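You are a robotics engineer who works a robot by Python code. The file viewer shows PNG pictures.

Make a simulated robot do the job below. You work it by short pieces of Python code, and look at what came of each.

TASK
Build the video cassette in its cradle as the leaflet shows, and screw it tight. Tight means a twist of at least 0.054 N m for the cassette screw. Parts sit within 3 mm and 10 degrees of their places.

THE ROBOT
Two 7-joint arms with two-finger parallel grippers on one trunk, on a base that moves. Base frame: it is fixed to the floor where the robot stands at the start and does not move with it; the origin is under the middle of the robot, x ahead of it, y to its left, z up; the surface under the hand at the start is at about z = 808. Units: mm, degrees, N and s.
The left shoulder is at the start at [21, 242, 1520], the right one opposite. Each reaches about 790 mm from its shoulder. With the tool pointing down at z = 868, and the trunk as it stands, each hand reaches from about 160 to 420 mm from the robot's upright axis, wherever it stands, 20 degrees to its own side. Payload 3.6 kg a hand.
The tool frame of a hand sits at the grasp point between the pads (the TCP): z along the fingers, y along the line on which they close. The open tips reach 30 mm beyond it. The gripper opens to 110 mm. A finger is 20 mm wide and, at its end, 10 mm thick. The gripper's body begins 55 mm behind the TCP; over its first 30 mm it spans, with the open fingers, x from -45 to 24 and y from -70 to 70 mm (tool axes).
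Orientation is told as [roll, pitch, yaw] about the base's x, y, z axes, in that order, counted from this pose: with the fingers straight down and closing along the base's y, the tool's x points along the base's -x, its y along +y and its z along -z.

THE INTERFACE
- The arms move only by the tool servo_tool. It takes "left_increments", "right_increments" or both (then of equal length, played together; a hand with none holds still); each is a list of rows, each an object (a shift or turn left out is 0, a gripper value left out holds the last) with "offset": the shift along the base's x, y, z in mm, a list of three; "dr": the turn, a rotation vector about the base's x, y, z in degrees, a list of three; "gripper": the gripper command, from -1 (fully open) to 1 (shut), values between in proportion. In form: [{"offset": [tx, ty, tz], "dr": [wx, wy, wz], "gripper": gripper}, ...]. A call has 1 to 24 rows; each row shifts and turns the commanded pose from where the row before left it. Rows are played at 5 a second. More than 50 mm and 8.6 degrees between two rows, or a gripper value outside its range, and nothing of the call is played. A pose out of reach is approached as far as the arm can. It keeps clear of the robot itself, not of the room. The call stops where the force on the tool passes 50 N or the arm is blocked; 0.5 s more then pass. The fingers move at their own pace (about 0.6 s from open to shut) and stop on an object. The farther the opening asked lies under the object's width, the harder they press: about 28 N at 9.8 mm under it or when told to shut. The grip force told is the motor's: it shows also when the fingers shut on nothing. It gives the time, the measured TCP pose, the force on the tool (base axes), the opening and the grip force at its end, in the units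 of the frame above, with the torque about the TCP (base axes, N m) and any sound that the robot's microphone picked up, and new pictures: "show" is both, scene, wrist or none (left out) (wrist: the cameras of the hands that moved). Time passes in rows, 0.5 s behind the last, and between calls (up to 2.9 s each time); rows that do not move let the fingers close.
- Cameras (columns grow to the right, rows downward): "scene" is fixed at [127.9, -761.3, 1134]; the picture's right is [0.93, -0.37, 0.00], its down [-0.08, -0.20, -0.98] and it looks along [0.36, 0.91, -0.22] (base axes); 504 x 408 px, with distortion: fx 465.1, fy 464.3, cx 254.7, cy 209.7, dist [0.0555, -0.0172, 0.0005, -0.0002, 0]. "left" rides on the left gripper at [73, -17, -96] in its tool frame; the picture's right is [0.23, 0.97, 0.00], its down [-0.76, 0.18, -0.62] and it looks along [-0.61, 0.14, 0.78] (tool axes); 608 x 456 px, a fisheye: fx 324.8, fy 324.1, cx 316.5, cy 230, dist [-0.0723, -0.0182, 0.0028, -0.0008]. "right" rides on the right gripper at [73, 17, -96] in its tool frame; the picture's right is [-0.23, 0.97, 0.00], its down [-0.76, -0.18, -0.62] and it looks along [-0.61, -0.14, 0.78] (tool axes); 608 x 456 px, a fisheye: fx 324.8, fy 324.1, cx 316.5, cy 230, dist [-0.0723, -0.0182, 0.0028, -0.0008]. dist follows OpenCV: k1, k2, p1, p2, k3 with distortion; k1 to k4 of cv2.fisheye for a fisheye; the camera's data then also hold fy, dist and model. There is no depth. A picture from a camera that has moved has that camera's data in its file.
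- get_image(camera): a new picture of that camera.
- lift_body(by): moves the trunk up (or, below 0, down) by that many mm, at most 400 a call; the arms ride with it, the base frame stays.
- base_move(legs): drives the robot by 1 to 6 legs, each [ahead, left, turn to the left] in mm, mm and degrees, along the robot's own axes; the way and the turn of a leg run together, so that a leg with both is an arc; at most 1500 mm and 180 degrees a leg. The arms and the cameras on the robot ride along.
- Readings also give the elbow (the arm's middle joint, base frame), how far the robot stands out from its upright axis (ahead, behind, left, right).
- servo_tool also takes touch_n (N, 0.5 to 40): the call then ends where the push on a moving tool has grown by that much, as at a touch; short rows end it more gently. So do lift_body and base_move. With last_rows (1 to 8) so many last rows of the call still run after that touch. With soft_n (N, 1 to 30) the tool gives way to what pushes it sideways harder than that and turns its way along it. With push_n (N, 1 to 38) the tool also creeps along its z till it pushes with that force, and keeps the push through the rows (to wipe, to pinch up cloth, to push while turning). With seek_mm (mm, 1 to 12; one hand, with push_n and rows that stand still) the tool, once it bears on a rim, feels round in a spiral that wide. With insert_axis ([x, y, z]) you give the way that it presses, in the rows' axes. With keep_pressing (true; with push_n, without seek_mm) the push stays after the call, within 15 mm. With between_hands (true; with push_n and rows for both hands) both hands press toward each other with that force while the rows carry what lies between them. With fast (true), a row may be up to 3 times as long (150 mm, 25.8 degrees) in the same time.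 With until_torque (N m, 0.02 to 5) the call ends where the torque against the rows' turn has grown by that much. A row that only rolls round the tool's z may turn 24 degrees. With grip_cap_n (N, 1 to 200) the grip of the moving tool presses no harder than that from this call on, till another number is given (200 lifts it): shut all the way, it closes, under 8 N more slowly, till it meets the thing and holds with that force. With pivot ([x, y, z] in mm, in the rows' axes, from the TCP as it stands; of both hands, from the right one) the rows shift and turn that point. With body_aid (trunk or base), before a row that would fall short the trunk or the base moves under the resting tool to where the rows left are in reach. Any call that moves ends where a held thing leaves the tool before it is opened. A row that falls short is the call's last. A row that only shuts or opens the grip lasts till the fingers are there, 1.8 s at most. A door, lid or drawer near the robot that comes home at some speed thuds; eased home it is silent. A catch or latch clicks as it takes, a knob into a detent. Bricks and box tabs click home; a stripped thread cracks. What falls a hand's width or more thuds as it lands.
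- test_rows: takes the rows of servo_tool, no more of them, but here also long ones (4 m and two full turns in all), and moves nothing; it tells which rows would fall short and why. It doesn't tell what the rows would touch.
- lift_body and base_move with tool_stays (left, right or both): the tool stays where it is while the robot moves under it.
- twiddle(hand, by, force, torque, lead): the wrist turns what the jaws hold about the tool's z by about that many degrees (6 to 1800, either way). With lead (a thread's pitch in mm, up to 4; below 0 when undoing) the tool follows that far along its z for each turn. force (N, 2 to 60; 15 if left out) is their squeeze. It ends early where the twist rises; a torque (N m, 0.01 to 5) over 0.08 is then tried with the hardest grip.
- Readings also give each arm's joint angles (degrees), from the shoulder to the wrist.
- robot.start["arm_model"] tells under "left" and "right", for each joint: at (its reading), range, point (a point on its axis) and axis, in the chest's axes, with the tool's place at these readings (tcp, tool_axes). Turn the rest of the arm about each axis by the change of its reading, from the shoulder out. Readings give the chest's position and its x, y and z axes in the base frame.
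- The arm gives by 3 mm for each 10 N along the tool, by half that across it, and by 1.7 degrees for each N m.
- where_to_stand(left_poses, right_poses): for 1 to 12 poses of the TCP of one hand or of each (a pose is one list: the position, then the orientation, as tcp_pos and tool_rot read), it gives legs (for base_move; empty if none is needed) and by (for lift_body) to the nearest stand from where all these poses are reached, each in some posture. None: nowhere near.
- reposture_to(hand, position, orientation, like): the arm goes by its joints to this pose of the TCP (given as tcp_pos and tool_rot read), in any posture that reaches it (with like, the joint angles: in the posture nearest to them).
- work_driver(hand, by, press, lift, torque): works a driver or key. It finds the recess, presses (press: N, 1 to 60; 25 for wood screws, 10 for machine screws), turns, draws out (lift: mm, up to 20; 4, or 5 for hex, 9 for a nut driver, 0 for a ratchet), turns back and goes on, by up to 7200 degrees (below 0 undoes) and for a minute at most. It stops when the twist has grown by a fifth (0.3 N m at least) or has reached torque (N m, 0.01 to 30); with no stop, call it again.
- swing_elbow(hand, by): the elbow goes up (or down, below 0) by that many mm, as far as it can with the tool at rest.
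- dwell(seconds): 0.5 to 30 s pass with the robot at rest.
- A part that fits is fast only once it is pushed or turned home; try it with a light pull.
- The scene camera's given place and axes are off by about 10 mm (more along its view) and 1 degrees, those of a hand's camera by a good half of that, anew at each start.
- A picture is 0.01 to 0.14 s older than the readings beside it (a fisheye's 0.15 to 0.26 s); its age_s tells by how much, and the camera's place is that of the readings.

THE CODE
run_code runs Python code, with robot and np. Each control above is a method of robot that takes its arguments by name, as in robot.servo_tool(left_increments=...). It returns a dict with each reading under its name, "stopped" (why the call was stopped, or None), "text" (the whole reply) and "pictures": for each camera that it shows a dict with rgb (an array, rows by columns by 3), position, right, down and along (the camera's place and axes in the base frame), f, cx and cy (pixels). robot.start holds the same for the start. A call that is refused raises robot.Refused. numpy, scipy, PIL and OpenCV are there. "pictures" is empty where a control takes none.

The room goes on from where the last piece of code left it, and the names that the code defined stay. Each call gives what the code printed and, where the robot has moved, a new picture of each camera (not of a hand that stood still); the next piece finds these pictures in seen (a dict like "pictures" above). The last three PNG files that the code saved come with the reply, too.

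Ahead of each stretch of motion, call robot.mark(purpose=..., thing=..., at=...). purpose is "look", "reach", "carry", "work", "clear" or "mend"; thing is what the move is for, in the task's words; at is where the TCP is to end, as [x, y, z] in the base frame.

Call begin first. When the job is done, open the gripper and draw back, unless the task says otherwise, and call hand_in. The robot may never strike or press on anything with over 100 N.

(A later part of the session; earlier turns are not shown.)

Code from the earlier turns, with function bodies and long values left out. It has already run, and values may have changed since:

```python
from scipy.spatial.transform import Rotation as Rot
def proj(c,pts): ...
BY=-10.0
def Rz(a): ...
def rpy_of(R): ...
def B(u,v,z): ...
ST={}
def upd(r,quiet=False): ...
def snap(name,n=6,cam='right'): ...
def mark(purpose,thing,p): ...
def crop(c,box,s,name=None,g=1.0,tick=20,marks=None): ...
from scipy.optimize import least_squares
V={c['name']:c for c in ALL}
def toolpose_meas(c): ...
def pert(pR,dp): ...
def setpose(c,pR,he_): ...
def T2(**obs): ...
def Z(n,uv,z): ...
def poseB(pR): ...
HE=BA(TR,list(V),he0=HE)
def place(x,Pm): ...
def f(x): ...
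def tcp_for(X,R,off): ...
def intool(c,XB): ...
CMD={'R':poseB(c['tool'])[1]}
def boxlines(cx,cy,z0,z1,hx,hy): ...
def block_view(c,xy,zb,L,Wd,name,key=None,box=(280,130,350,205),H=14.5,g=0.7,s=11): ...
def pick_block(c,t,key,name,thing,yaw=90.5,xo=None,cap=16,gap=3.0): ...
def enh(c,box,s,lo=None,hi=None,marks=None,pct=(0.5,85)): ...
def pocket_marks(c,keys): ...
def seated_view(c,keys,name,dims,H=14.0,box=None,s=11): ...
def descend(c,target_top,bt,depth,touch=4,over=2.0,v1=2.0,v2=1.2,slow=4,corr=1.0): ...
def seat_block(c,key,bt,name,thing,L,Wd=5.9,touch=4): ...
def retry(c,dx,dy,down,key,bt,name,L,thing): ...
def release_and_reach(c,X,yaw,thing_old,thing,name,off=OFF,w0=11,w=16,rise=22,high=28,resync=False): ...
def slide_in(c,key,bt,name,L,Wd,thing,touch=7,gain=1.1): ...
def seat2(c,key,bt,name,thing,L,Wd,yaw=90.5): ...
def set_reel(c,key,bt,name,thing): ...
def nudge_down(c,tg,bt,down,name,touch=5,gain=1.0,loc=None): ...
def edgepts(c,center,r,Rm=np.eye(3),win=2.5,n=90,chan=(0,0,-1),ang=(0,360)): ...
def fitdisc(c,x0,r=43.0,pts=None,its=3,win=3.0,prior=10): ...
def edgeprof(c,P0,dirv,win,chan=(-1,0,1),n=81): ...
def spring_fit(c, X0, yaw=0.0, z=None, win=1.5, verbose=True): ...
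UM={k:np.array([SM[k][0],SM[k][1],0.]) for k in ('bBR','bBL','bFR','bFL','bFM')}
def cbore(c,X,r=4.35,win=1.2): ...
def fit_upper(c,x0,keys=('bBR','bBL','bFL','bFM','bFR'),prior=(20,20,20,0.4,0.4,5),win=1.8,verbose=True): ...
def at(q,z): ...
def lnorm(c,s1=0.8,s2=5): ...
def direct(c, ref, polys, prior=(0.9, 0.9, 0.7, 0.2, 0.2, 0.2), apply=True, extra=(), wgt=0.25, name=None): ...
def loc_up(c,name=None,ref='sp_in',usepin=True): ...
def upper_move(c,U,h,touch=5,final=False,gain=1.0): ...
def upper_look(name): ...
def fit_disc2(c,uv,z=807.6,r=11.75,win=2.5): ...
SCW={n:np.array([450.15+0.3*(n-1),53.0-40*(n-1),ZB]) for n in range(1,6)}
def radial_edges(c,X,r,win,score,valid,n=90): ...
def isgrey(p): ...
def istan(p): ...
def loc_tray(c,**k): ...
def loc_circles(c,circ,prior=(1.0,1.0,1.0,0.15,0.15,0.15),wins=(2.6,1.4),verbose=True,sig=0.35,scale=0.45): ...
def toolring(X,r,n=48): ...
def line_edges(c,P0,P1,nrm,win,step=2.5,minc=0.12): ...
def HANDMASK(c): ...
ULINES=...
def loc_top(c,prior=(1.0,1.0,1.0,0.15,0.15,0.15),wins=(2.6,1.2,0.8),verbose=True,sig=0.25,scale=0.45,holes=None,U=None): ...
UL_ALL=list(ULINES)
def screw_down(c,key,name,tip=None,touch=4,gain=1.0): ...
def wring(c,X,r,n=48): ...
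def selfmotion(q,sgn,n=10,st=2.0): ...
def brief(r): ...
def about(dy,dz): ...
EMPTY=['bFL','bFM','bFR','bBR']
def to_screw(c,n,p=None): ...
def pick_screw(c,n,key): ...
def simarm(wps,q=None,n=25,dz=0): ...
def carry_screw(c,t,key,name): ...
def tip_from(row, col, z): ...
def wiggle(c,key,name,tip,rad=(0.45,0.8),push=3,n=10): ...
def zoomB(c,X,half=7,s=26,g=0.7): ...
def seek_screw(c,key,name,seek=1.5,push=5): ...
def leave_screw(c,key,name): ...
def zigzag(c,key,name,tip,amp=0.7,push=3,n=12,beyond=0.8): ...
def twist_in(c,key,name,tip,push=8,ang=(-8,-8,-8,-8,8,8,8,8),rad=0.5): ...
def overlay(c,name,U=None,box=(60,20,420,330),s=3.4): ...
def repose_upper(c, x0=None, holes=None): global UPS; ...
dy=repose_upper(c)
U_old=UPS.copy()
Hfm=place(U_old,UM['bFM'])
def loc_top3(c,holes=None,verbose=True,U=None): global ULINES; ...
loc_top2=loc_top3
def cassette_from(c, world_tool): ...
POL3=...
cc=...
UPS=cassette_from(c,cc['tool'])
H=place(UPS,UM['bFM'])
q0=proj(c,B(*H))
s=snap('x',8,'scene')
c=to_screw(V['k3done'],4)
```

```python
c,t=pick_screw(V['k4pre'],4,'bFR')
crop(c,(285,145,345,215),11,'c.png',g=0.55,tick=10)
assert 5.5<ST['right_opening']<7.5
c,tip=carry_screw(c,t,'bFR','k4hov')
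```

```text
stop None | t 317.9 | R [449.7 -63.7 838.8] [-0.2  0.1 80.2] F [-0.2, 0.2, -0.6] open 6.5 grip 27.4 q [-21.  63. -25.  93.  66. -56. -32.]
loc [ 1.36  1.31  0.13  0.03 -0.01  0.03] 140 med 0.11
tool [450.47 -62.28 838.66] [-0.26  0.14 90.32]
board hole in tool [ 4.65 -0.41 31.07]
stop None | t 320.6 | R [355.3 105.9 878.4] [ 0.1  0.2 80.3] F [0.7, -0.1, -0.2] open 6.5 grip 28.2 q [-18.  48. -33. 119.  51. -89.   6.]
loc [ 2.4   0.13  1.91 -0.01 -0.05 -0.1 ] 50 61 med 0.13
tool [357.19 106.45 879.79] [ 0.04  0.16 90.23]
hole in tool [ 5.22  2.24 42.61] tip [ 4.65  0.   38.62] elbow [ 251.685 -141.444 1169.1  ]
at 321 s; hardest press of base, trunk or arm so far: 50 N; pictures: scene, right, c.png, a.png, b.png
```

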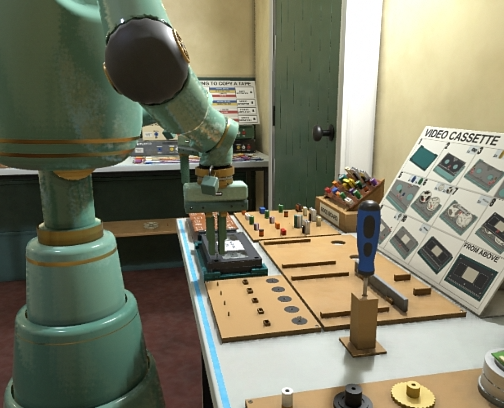

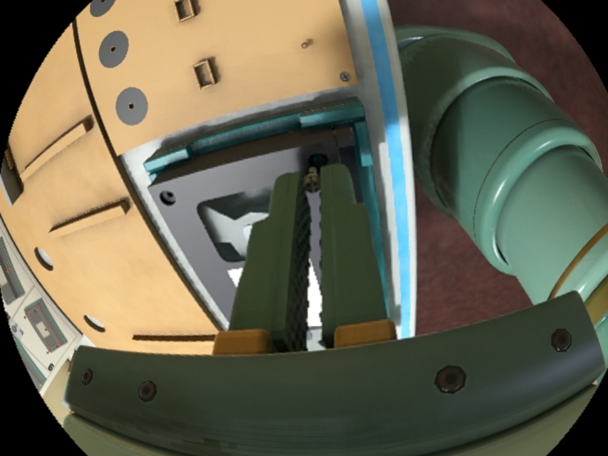

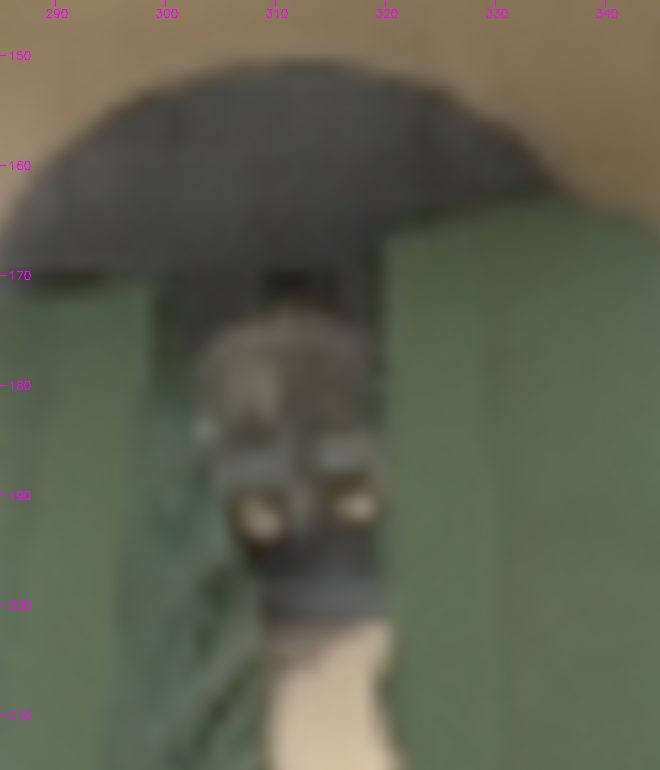

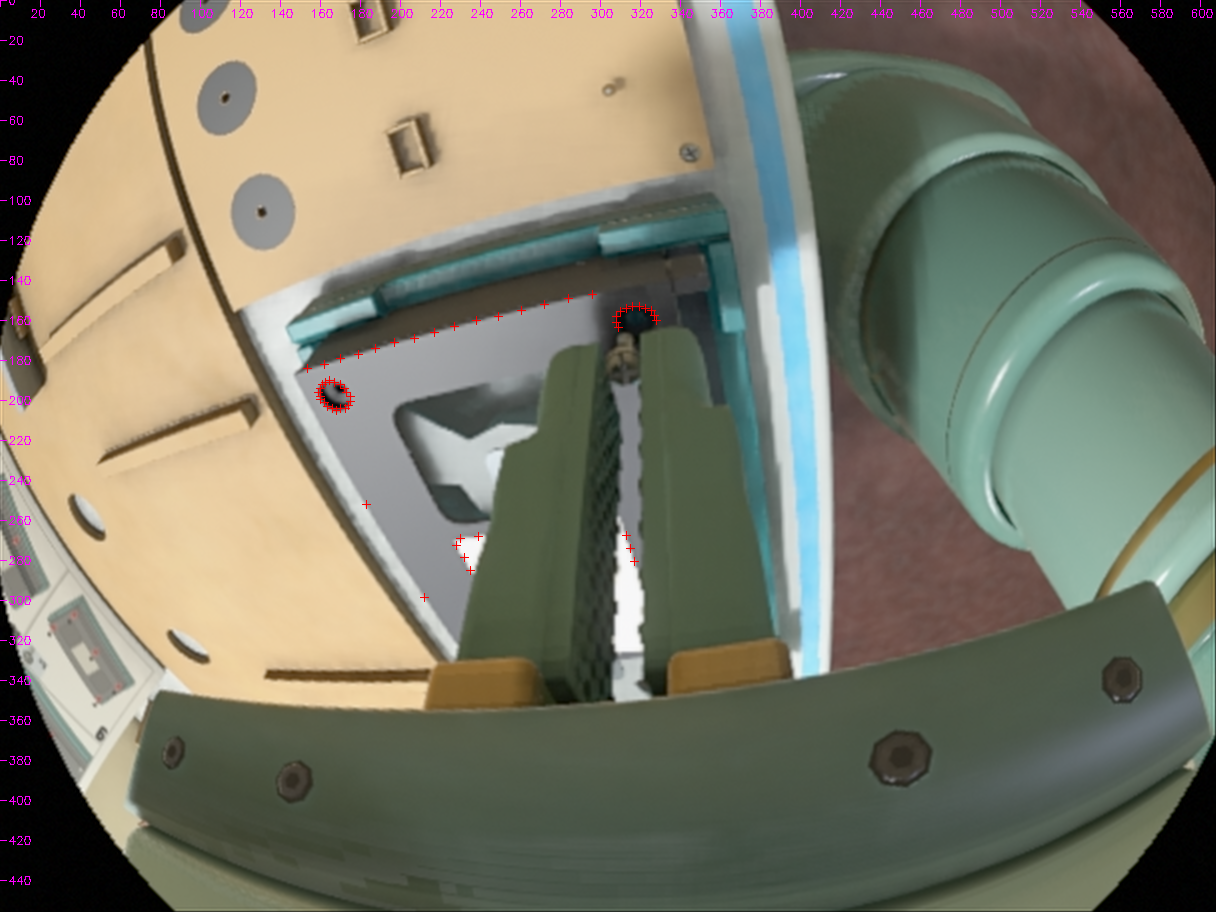

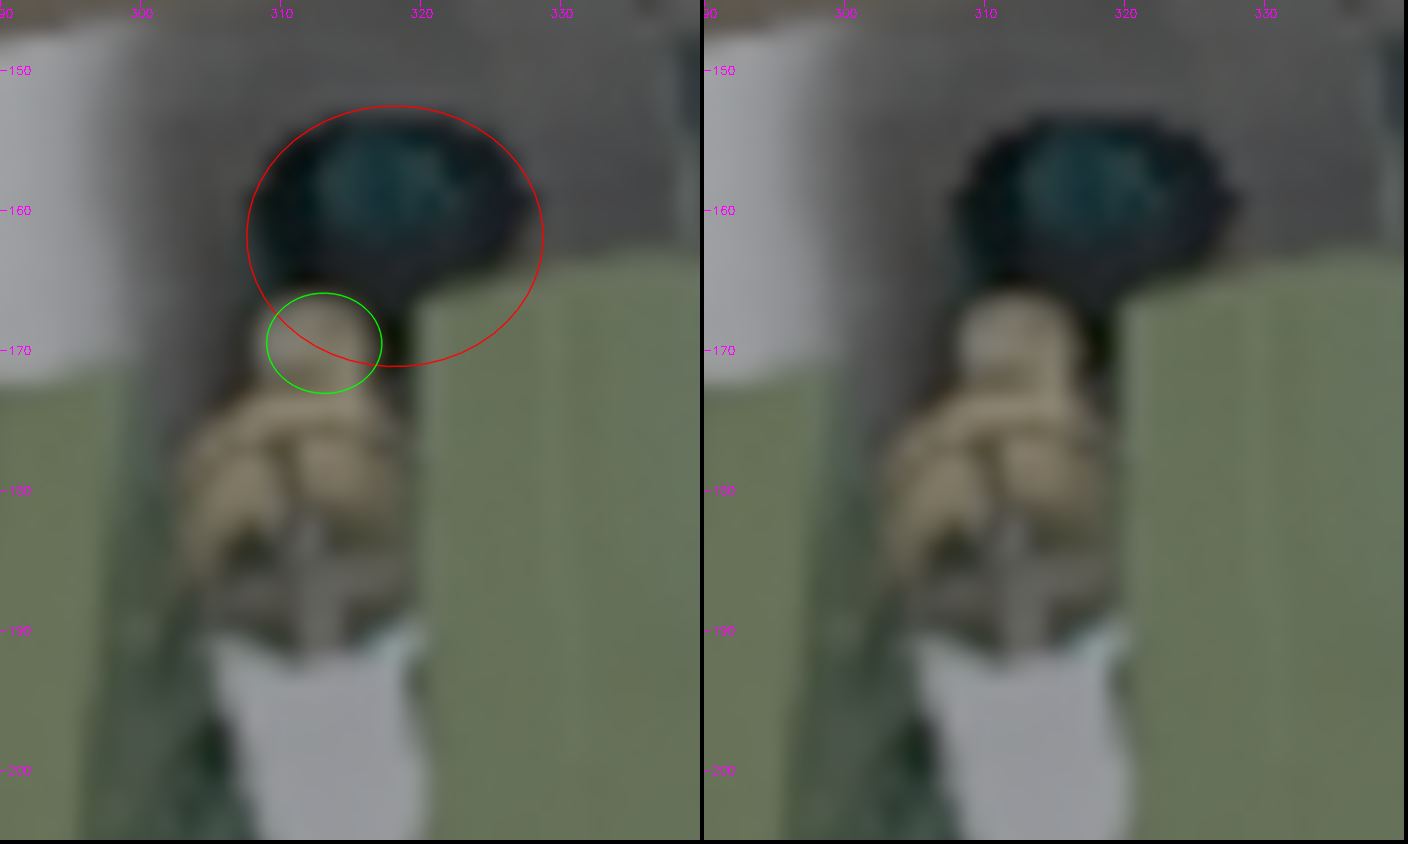

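```python
print(tip_from(165.5,312.3,38.6));tip=np.array([4.8,-0.3,38.6])
c=screw_down(V['k4hov'],'bFR','k4in',tip=tip,touch=7,gain=0.9)
```

```text
[ 5.104 -0.249 38.6  ]
shift [ -2.3   -0.42 -12.31]
stop stopped in row 7 (right hand): the force on the tool changed by as much as was asked; the commanded pose now lies on the row's line, as far along as the tool got | t 322.5 | R [353.8 104.2 871.3] [ 0.1  0.2 80.4] F [-0.7, -0.5, -1.1] open 6.5 grip 27.1 q [-18.  47. -34. 118.  50. -88.   5.]
loc [ 1.21  0.62  0.85 -0.01 -0.01 -0.11] 48 39 med 0.13
tool [354.15 105.74 871.47] [ 0.09  0.22 90.22]
hole in tool [ 4.52 -0.83 34.28] [-0.7, -0.5, -1.1] [-0.03, 0.01, -0.01]
at 323 s; hardest press of base, trunk or arm so far: 50 N; pictures: scene, right, b.png
```

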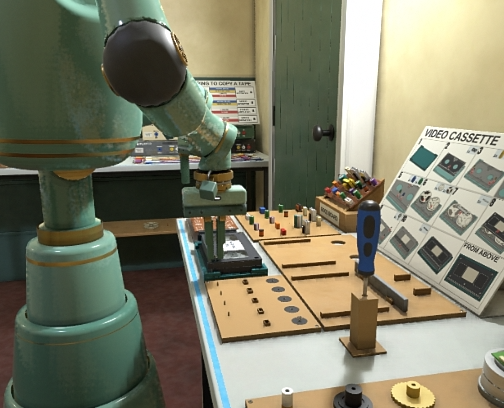

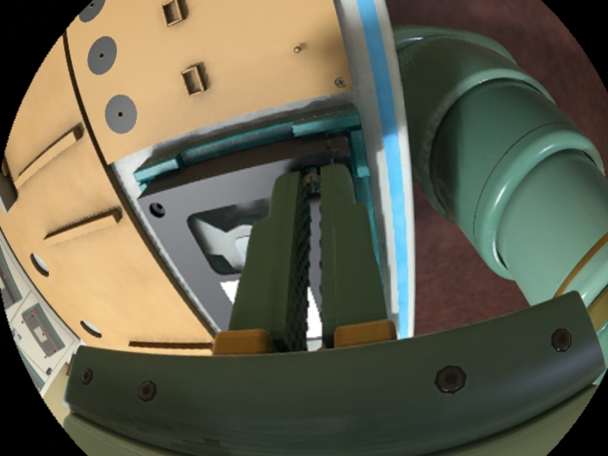

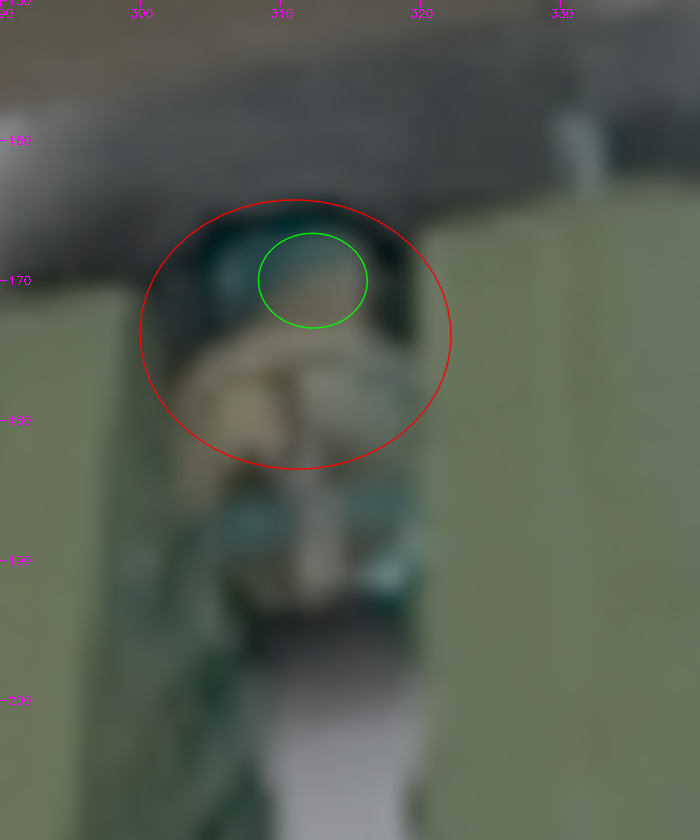

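```python
def twist_in(c,key,name,tip,push=6,ang=(-8,-8,-8,-8,8,8,8,8),rad=0.5):
    H=place(UPS,UM[key]);est=poseB(c['tool']);p1=tcp_for(H,est[1],[tip[0],tip[1],30.3]);d=np.r_[(p1-est[0])[:2],0];mark('carry','screw',p1)
    pv=Rz(BY)@est[1]@np.array([tip[0],tip[1],30.]);n=len(ang);P=[np.zeros(3),d]+[d+rad*np.array([np.cos(i*2*np.pi/(n-1)),np.sin(i*2*np.pi/(n-1)),0]) for i in range(n-1)]+[d,d,d]
    rows=[{'offset':[float(x) for x in Rz(BY)@(P[i+1]-P[i])],'dr':[0,0,float(a)]} for i,a in enumerate((0,)+tuple(ang)+(0,0))]
    r=upd(robot.servo_tool(right_increments=rows,pivot=[float(x) for x in pv],push_n=push))
    c=snap(name);q=loc_top2(c,holes=[k for k in EMPTY if k!=key]);h=intool(c,H);print('hole in tool',np.round(h,2),ST['right_ft_force'],ST['right_torque'])
    if 'sound' in r['text'] or r['stopped'] or 'leant' in r['text']: brief(r)
    crop(c,(290,150,340,210),14,'b.png',g=0.55,tick=10,marks=[(toolring(h,4.5),(255,0,0))]);return c,h
c,h=twist_in(V['k4in'],'bFR','k4in2',np.array([5.0,-0.2,38]))
```

```text
stop None | t 325.0 | R [353.5 105.3 866.4] [-0.4 -0.1 80. ] F [1.0, 2.2, 7.6] open 6.5 grip 27.5 q [-17.  47. -35. 117.  49. -86.   5.]
loc [ 1.04  0.71  1.01 -0.05 -0.   -0.12] 50 40 med 0.15
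tool [354.7  106.81 867.04] [-0.41 -0.11 89.95]
hole in tool [ 5.77 -0.03 29.83] [1.0, 2.2, 7.6] [0.01, 0.03, -0.01]
at 325 s; hardest press of base, trunk or arm so far: 50 N; pictures: scene, right, b.png
```

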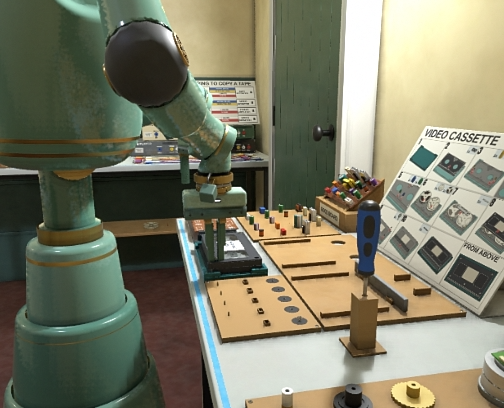

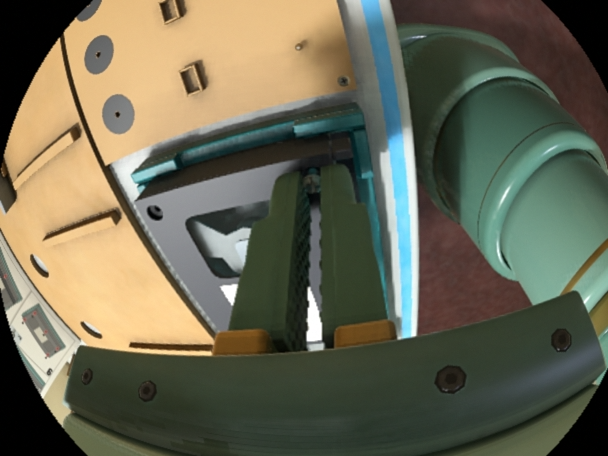

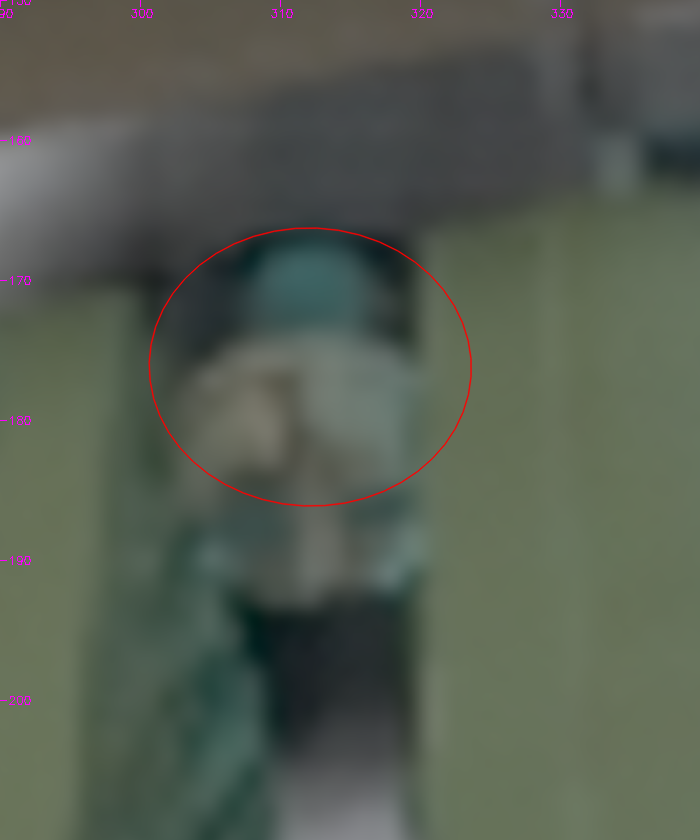

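```python
for k in V:
    c=V[k]
    if c.get('model')!='fisheye': continue
    q=proj(c,np.array([B(508,-185,810),B(508,-185,880),B(508,-185,1000)]));ok=[(8<a[0]<600 and 8<a[1]<340 and np.hypot(a[0]-316,a[1]-230)<310) for a in q]
    if any(ok): print(k,ok,np.round(q).tolist(),round(float(np.linalg.norm(c['position']-B(508,-185,880)))))
crop(V['k4pre'],(40,0,240,100),6,'a.png',g=0.8)
s=snap('x',8,'scene');crop(s,(320,190,410,370),6,'b.png',g=0.8,tick=10)
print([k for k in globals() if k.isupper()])
```

```text
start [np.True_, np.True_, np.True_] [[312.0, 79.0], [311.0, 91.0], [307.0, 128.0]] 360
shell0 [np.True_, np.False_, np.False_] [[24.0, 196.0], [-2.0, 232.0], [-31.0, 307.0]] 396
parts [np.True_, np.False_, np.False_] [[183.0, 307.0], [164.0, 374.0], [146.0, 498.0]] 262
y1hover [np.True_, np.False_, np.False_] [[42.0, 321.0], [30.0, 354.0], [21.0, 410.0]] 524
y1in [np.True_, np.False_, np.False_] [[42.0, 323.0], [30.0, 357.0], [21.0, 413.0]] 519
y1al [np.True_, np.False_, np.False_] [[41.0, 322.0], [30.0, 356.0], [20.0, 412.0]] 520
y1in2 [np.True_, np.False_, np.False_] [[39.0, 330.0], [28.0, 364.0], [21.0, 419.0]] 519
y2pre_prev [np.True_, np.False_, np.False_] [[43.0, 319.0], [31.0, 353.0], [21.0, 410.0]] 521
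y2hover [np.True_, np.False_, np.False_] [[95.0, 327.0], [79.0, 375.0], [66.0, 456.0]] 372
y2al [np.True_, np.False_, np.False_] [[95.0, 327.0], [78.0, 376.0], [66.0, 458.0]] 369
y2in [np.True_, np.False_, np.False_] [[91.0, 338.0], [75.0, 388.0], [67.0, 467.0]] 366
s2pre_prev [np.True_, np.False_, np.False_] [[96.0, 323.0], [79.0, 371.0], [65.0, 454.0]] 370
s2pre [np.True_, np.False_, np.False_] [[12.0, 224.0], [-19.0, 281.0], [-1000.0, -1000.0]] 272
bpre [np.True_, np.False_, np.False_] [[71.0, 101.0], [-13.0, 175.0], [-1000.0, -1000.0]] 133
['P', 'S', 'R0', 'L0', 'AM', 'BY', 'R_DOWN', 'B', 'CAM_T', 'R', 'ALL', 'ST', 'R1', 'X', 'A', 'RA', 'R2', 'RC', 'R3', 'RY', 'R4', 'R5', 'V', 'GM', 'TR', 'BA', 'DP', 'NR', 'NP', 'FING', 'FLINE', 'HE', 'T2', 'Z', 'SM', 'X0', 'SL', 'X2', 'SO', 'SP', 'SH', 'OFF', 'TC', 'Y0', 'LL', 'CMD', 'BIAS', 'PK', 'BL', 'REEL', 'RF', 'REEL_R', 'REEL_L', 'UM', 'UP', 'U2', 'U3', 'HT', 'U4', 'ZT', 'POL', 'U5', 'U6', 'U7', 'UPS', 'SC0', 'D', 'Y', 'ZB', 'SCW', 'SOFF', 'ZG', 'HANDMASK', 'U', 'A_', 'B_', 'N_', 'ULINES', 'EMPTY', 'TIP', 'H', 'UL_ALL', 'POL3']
at 325 s; hardest press of base, trunk or arm so far: 50 N; pictures: a.png, b.png
```

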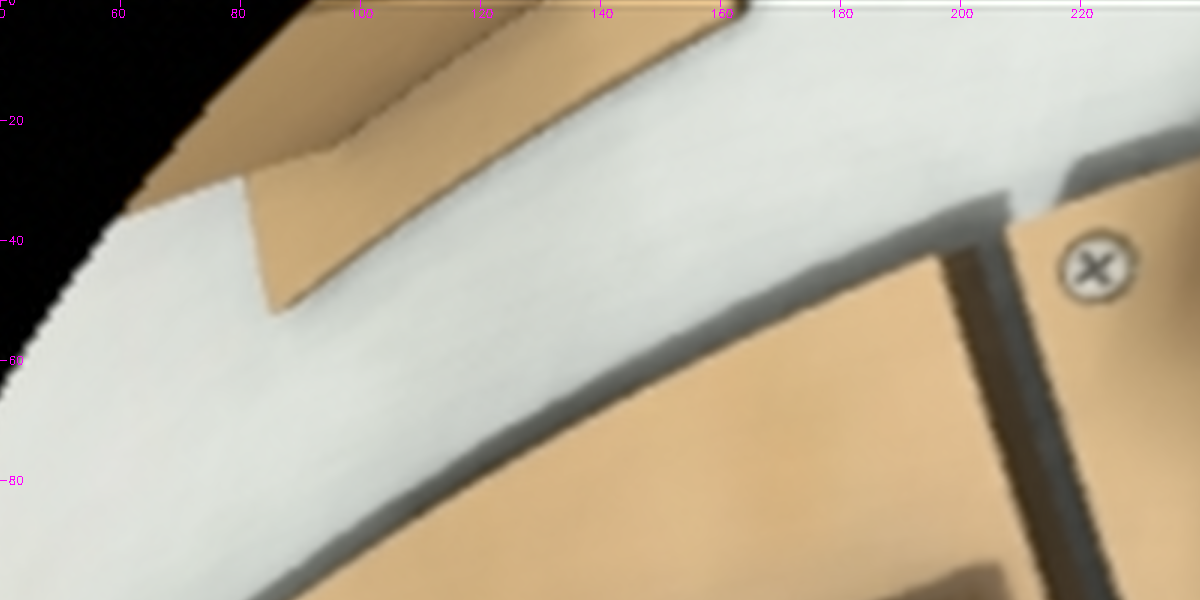

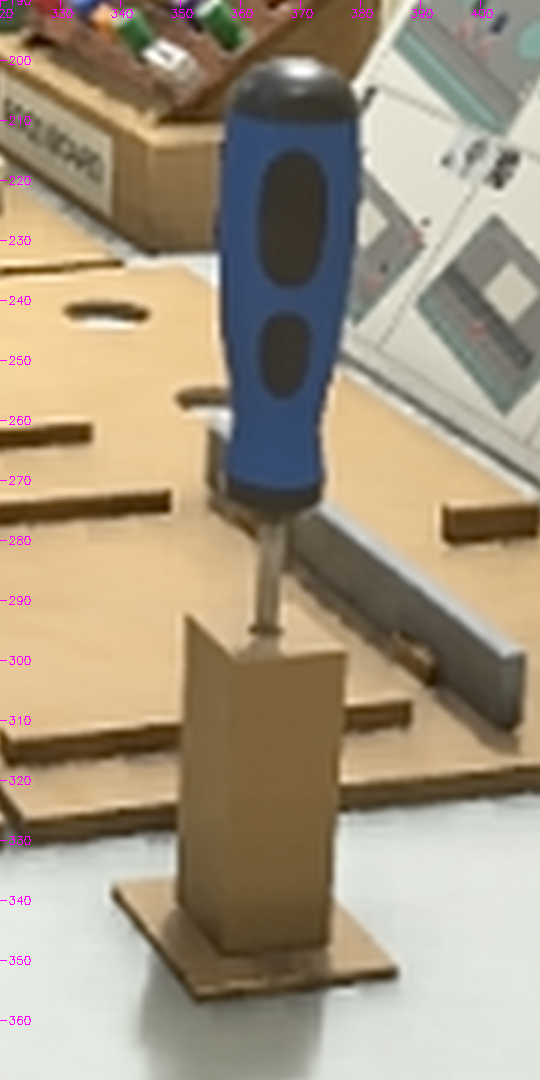

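```python
s=snap('x',10,'scene');crop(s,(185,215,325,350),9,'a.png',g=0.8,tick=10)
crop(V['bpre'],(0,20,160,200),6,'b.png',g=0.8)
crop(V['parts'],(120,250,260,380),7,'c.png',g=0.8)
for z in (800,802,804): print(z,Z('k4pre',(85.5,52.2),z),Z('k4pre',(95,24.8),z))
```

```text
800 [ 542.71 -157.92  800.  ] [ 532.71 -169.48  800.  ]
802 [ 541.02 -157.43  802.  ] [ 531.17 -168.8   802.  ]
804 [ 539.32 -156.94  804.  ] [ 529.64 -168.13  804.  ]
at 325 s; hardest press of base, trunk or arm so far: 50 N; pictures: a.png, b.png, c.png
```

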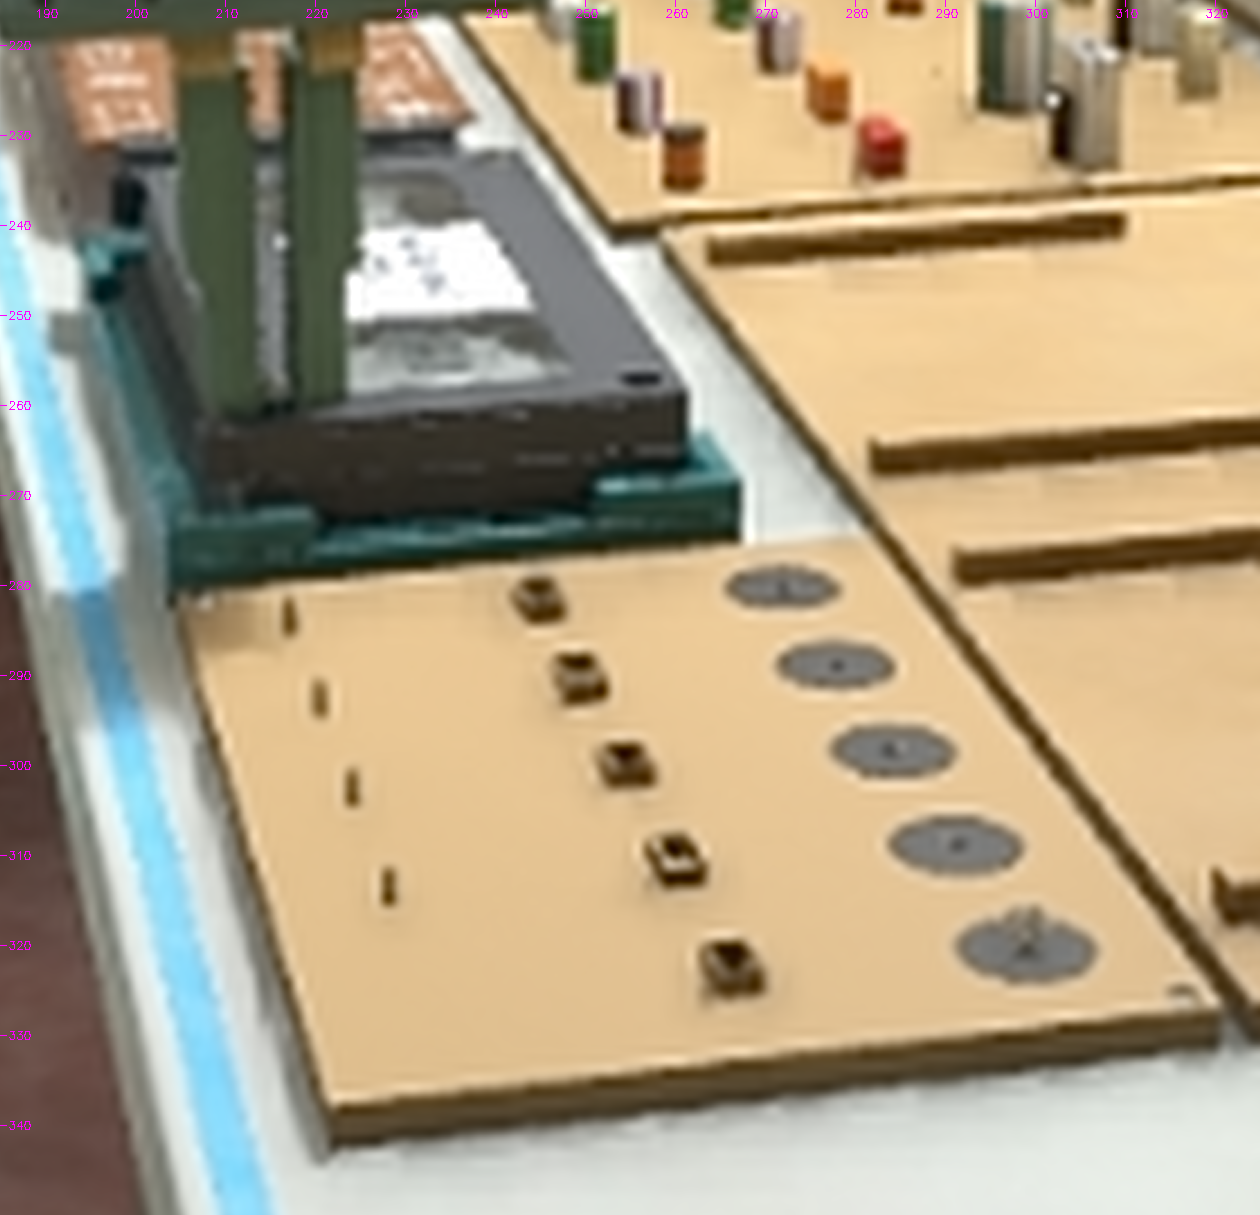

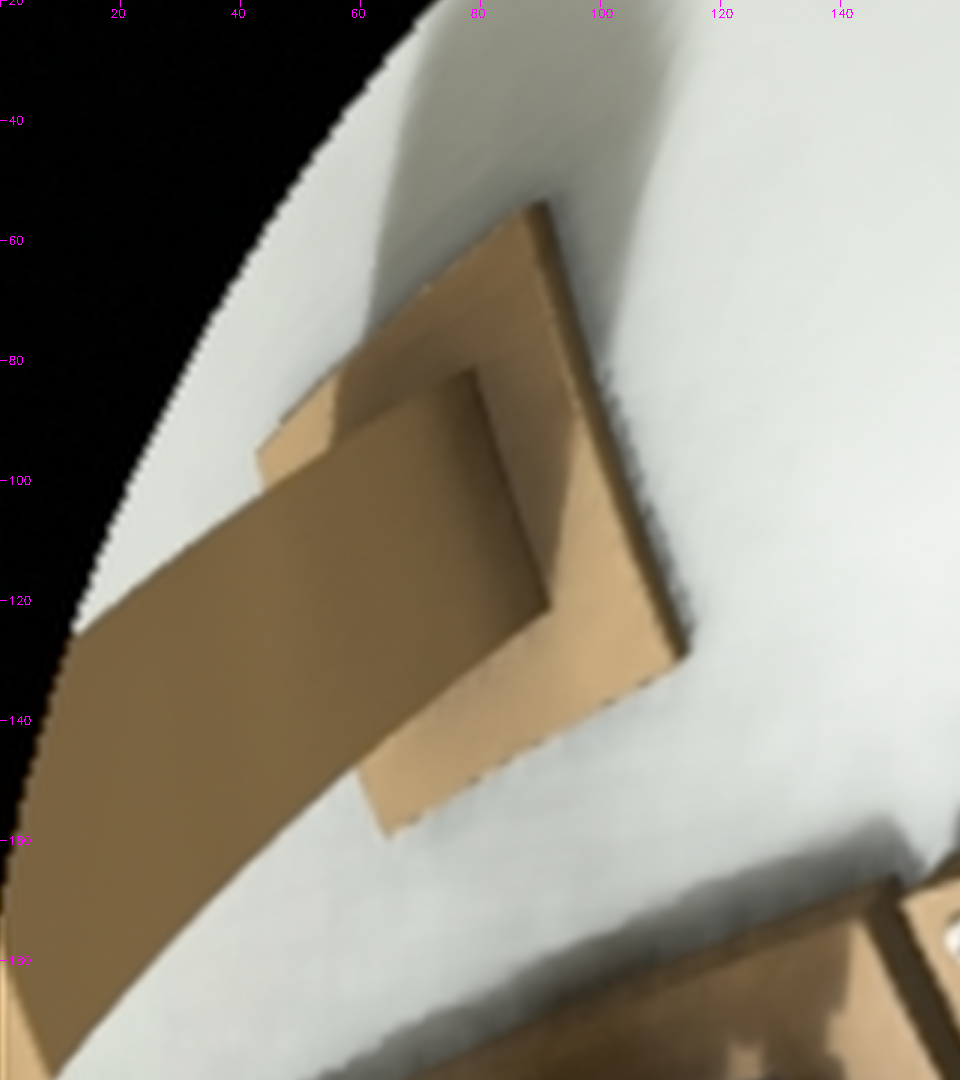

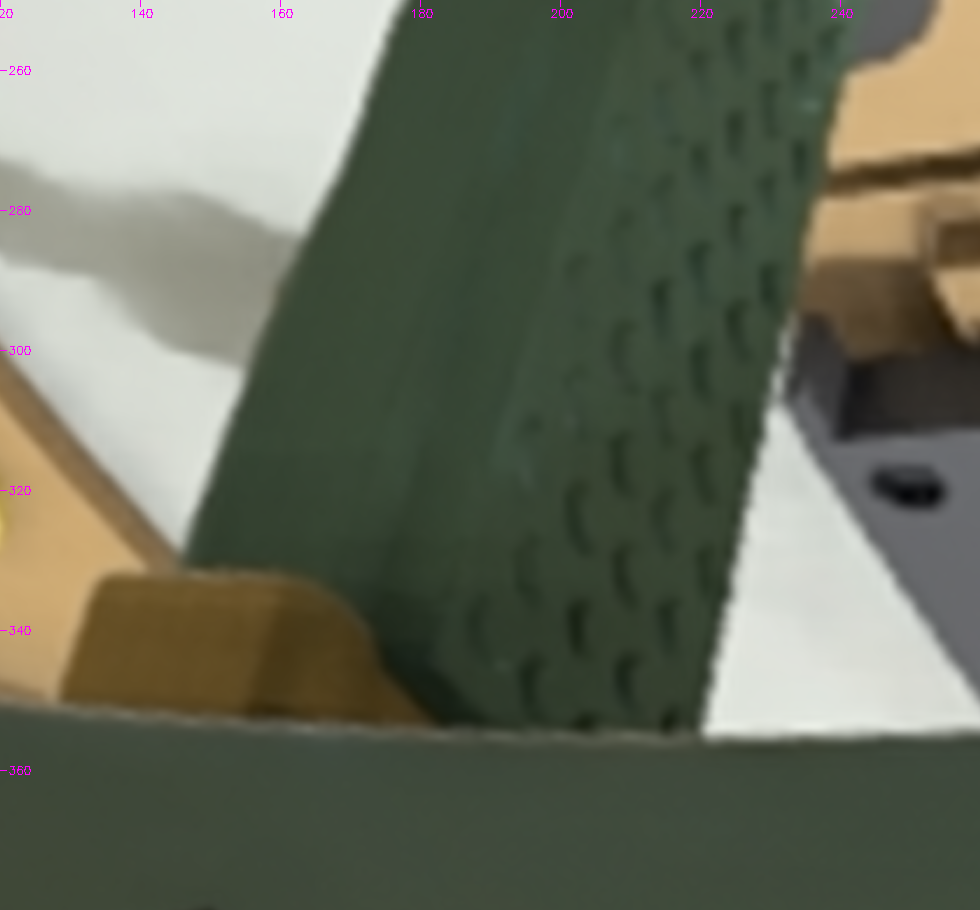

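```python
cb=dict(V['bpre']);loc_tray(cb);V['bpre2']=cb
print(T2(k4pre=(85.5,52.2),bpre2=(64.8,159.6)))
for z in (802,804):
    P4=np.array([Z('bpre2',q,z) for q in [(87.2,54.5),(112,130.8),(64.8,159.6),(42.8,95.3)]]);print(z,P4,P4.mean(0),[Z('bpre2',q,z) for q in [(79,81.5),(91.7,121)]])
# scene camera
dpx=[(272.0,280.2),(277.8,288.9),(284.2,298.4),(291.3,308.9),(299.0,320.4)]
pts=[SCW[n] for n in range(1,6)]+[place(UPS,UM['bBR']),place(UPS,[25.25,-31.17,.3]),place(UPS,[25.25,31.17,.3])];uv=dpx+[(256.2,257.0),(244.3,249.3),(238.7,239.6)]
def scam(x):
    c=dict(s);Rm=Rot.from_rotvec(np.radians(x[3:])).as_matrix();c['position']=np.array(s['position'])+x[:3]
    for k in ('right','down','along'): c[k]=Rm@np.array(s[k])
    return c
so=least_squares(lambda x:np.r_[((proj(scam(x),np.array(pts)@Rz(BY).T)-uv)/0.25).ravel(),x/[10,10,10,1,1,1]],np.zeros(6));print(np.round(so.x,2),np.round(so.fun[:-6]*0.25,1));SCN=scam(so.x);V['scn']=SCN
for q in [(338.6,338.2),(352.6,355.0),(386.0,351.2)]: print(q,Z('scn',q,803))
print(T2(scn=(338.6,338.2),bpre2=(112,130.8)),T2(scn=(352.6,355.0),bpre2=(87.2,54.5)),T2(scn=(386.0,351.2),bpre2=(42.8,95.3)))
```

```text
loc [ 1.29  0.19  0.04 -0.01  0.    0.03] 141 med 0.13
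tool [ 400.81 -109.99  848.71] [ 0.06  0.1  90.5 ]
(array([ 539.93, -157.05,  803.07]), [array([ 0.3, -0. ]), array([-0.2,  0. ])])
802 [[ 494.51 -205.24  802.  ]
 [ 493.94 -157.72  802.  ]
 [ 541.   -156.82  802.  ]
 [ 541.71 -204.61  802.  ]] [ 517.79  -181.097  802.   ] [array([ 505.42, -193.85,  802.  ]), array([ 505.37, -168.5 ,  802.  ])]
804 [[ 492.82 -204.78  804.  ]
 [ 492.25 -158.01  804.  ]
 [ 538.57 -157.12  804.  ]
 [ 539.28 -204.16  804.  ]] [ 515.73  -181.017  804.   ] [array([ 503.56, -193.57,  804.  ]), array([ 503.5 , -168.62,  804.  ])]
[-0.02  8.73  2.02 -0.76  1.19 -0.32] [-0.   0.2 -0.   0.  -0.  -0.  -0.1 -0.1  0.  -0.   0.1  0.1  0.1 -0.4 -0.1  0.2]
(338.6, 338.2) [ 491.94 -161.72  803.  ]
(352.6, 355.0) [ 493.19 -206.32  803.  ]
(386.0, 351.2) [ 539.88 -207.36  803.  ]
(array([ 494.06, -157.67,  800.97]), [array([ 0.3, -0.3]), array([ 0.9, -0.6])]) (array([ 493.9 , -205.13,  802.38]), [array([ 0.1, -0.1]), array([ 0.4, -0.2])]) (array([ 541.59, -204.68,  801.59]), [array([ 0.1, -0.3]), array([ 0.5, -0.4])])
at 325 s; hardest press of base, trunk or arm so far: 50 N; pictures: none, as the robot has not moved
```

```python
c=leave_screw(V['k4in2'],'bFR','k4done')
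CMD['R']=poseB(toolpose_meas(c))[1]
c=to_screw(c,5)
crop(c,(0,0,608,456),2,'a.png',g=0.8)
```

```text
loc [ 1.42  0.02 -0.44 -0.02 -0.    0.02] 55 39 med 0.15
tool [354.02 105.62 876.56] [ 0.19  0.33 90.1 ]
stop None | t 328.7 | R [ 449.9 -102.1  847.6] [ 0.  -0.1 80. ] F [-0.2, -0.3, 0.1] open 14.6 grip 0.0 q [-24.  68. -26.  90.  72. -48. -39.]
loc [ 0.75  0.93  0.4   0.02 -0.01  0.01] 163 med 0.13
tool [ 450.87 -101.07  846.79] [ 0.02 -0.13 90.05]
[ 451.065 -102.002  844.8  ] [ 6.019 -0.485 39.174] elbow [ 298.692 -196.112 1265.   ]
at 329 s; hardest press of base, trunk or arm so far: 50 N; pictures: scene, right, c.png, a.png
```

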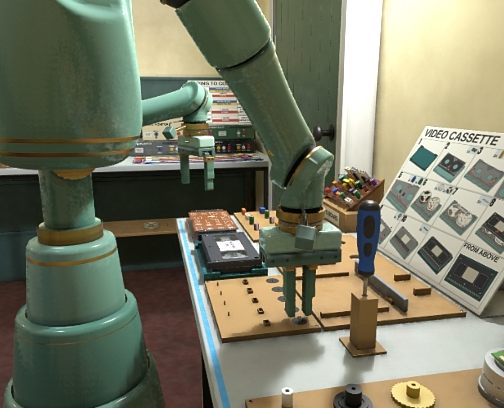

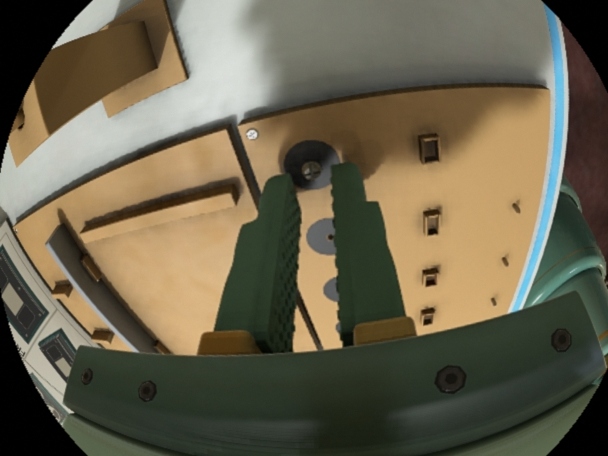

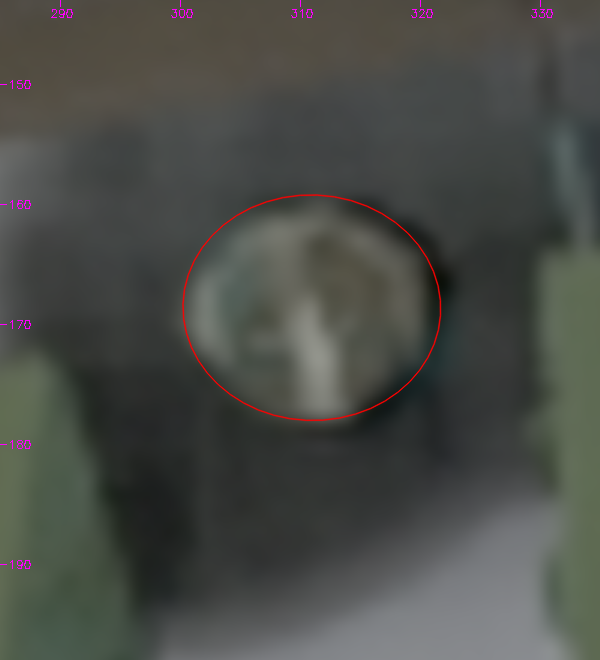

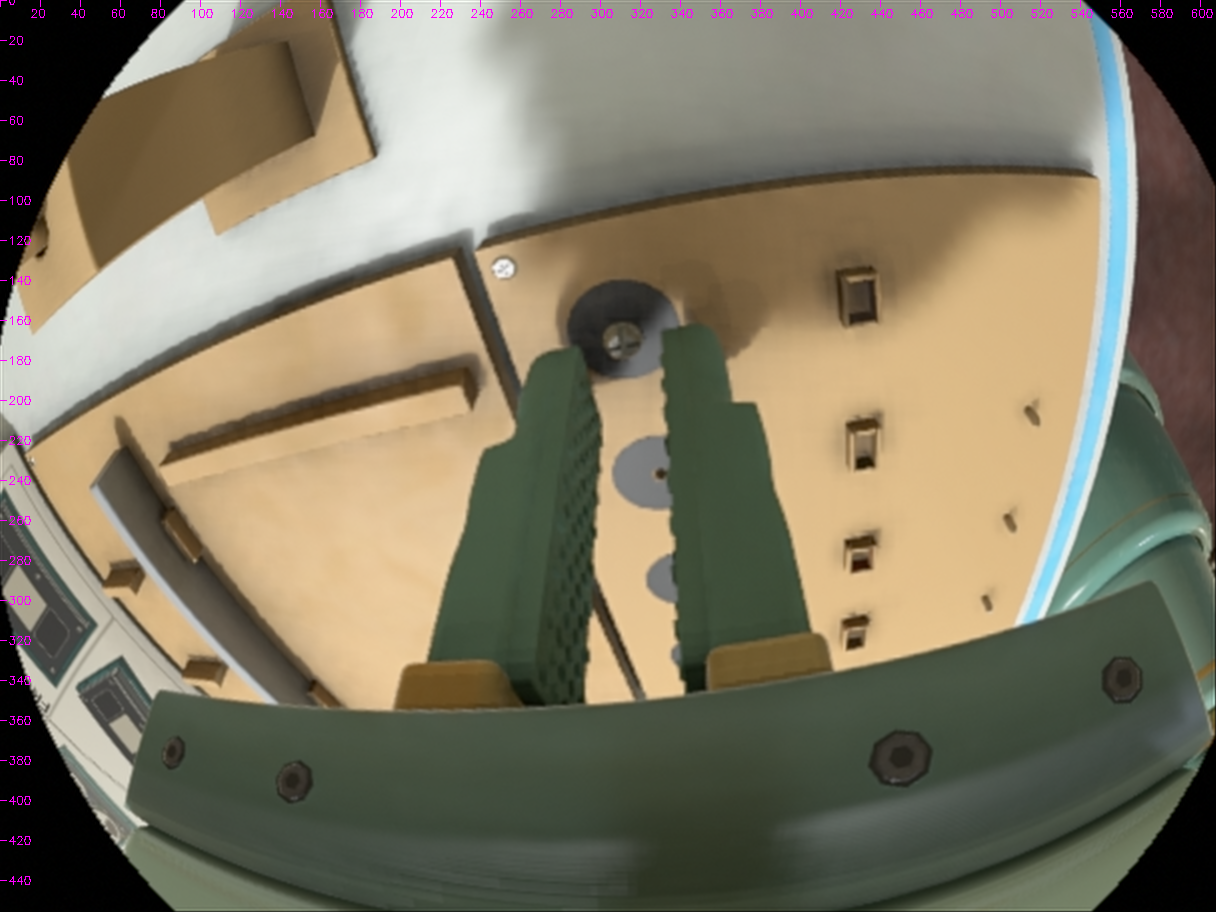

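```python
c,t=pick_screw(V['k5pre'],5,'bBR')
crop(c,(285,145,345,215),11,'c.png',g=0.55,tick=10)
assert 5.5<ST['right_opening']<7.5
c,tip=carry_screw(c,t,'bBR','k5hov')
```

```text
stop None | t 330.5 | R [ 450.1 -102.6  838. ] [ 0.  -0.1 80. ] F [-0.3, 0.6, 1.3] open 6.6 grip 28.0 q [-22.  67. -27.  88.  72. -48. -40.]
loc [ 0.8   0.36  0.1  -0.   -0.01  0.01] 48 med 0.1
tool [ 450.64 -101.87  837.5 ] [-0.02 -0.14 90.08]
board hole in tool [ 5.2  -0.69 29.89]
stop None | t 333.4 | R [431.5 107.8 877.3] [ 0.  -0.1 80. ] F [0.3, 0.9, -0.9] open 6.6 grip 28.2 q [ -5.  49. -35. 109.  61. -88.  -1.]
loc [ 1.46 -0.13  1.62 -0.05  0.05  0.15] 90 21 med 0.14
tool [434.02 107.71 878.22] [ 0.09 -0.07 90.21]
hole in tool [ 5.92  2.08 41.02] tip [ 5.2   0.   37.44] elbow [ 297.711 -128.353 1171.5  ]
at 333 s; hardest press of base, trunk or arm so far: 50 N; pictures: scene, right, c.png, a.png, b.png
```

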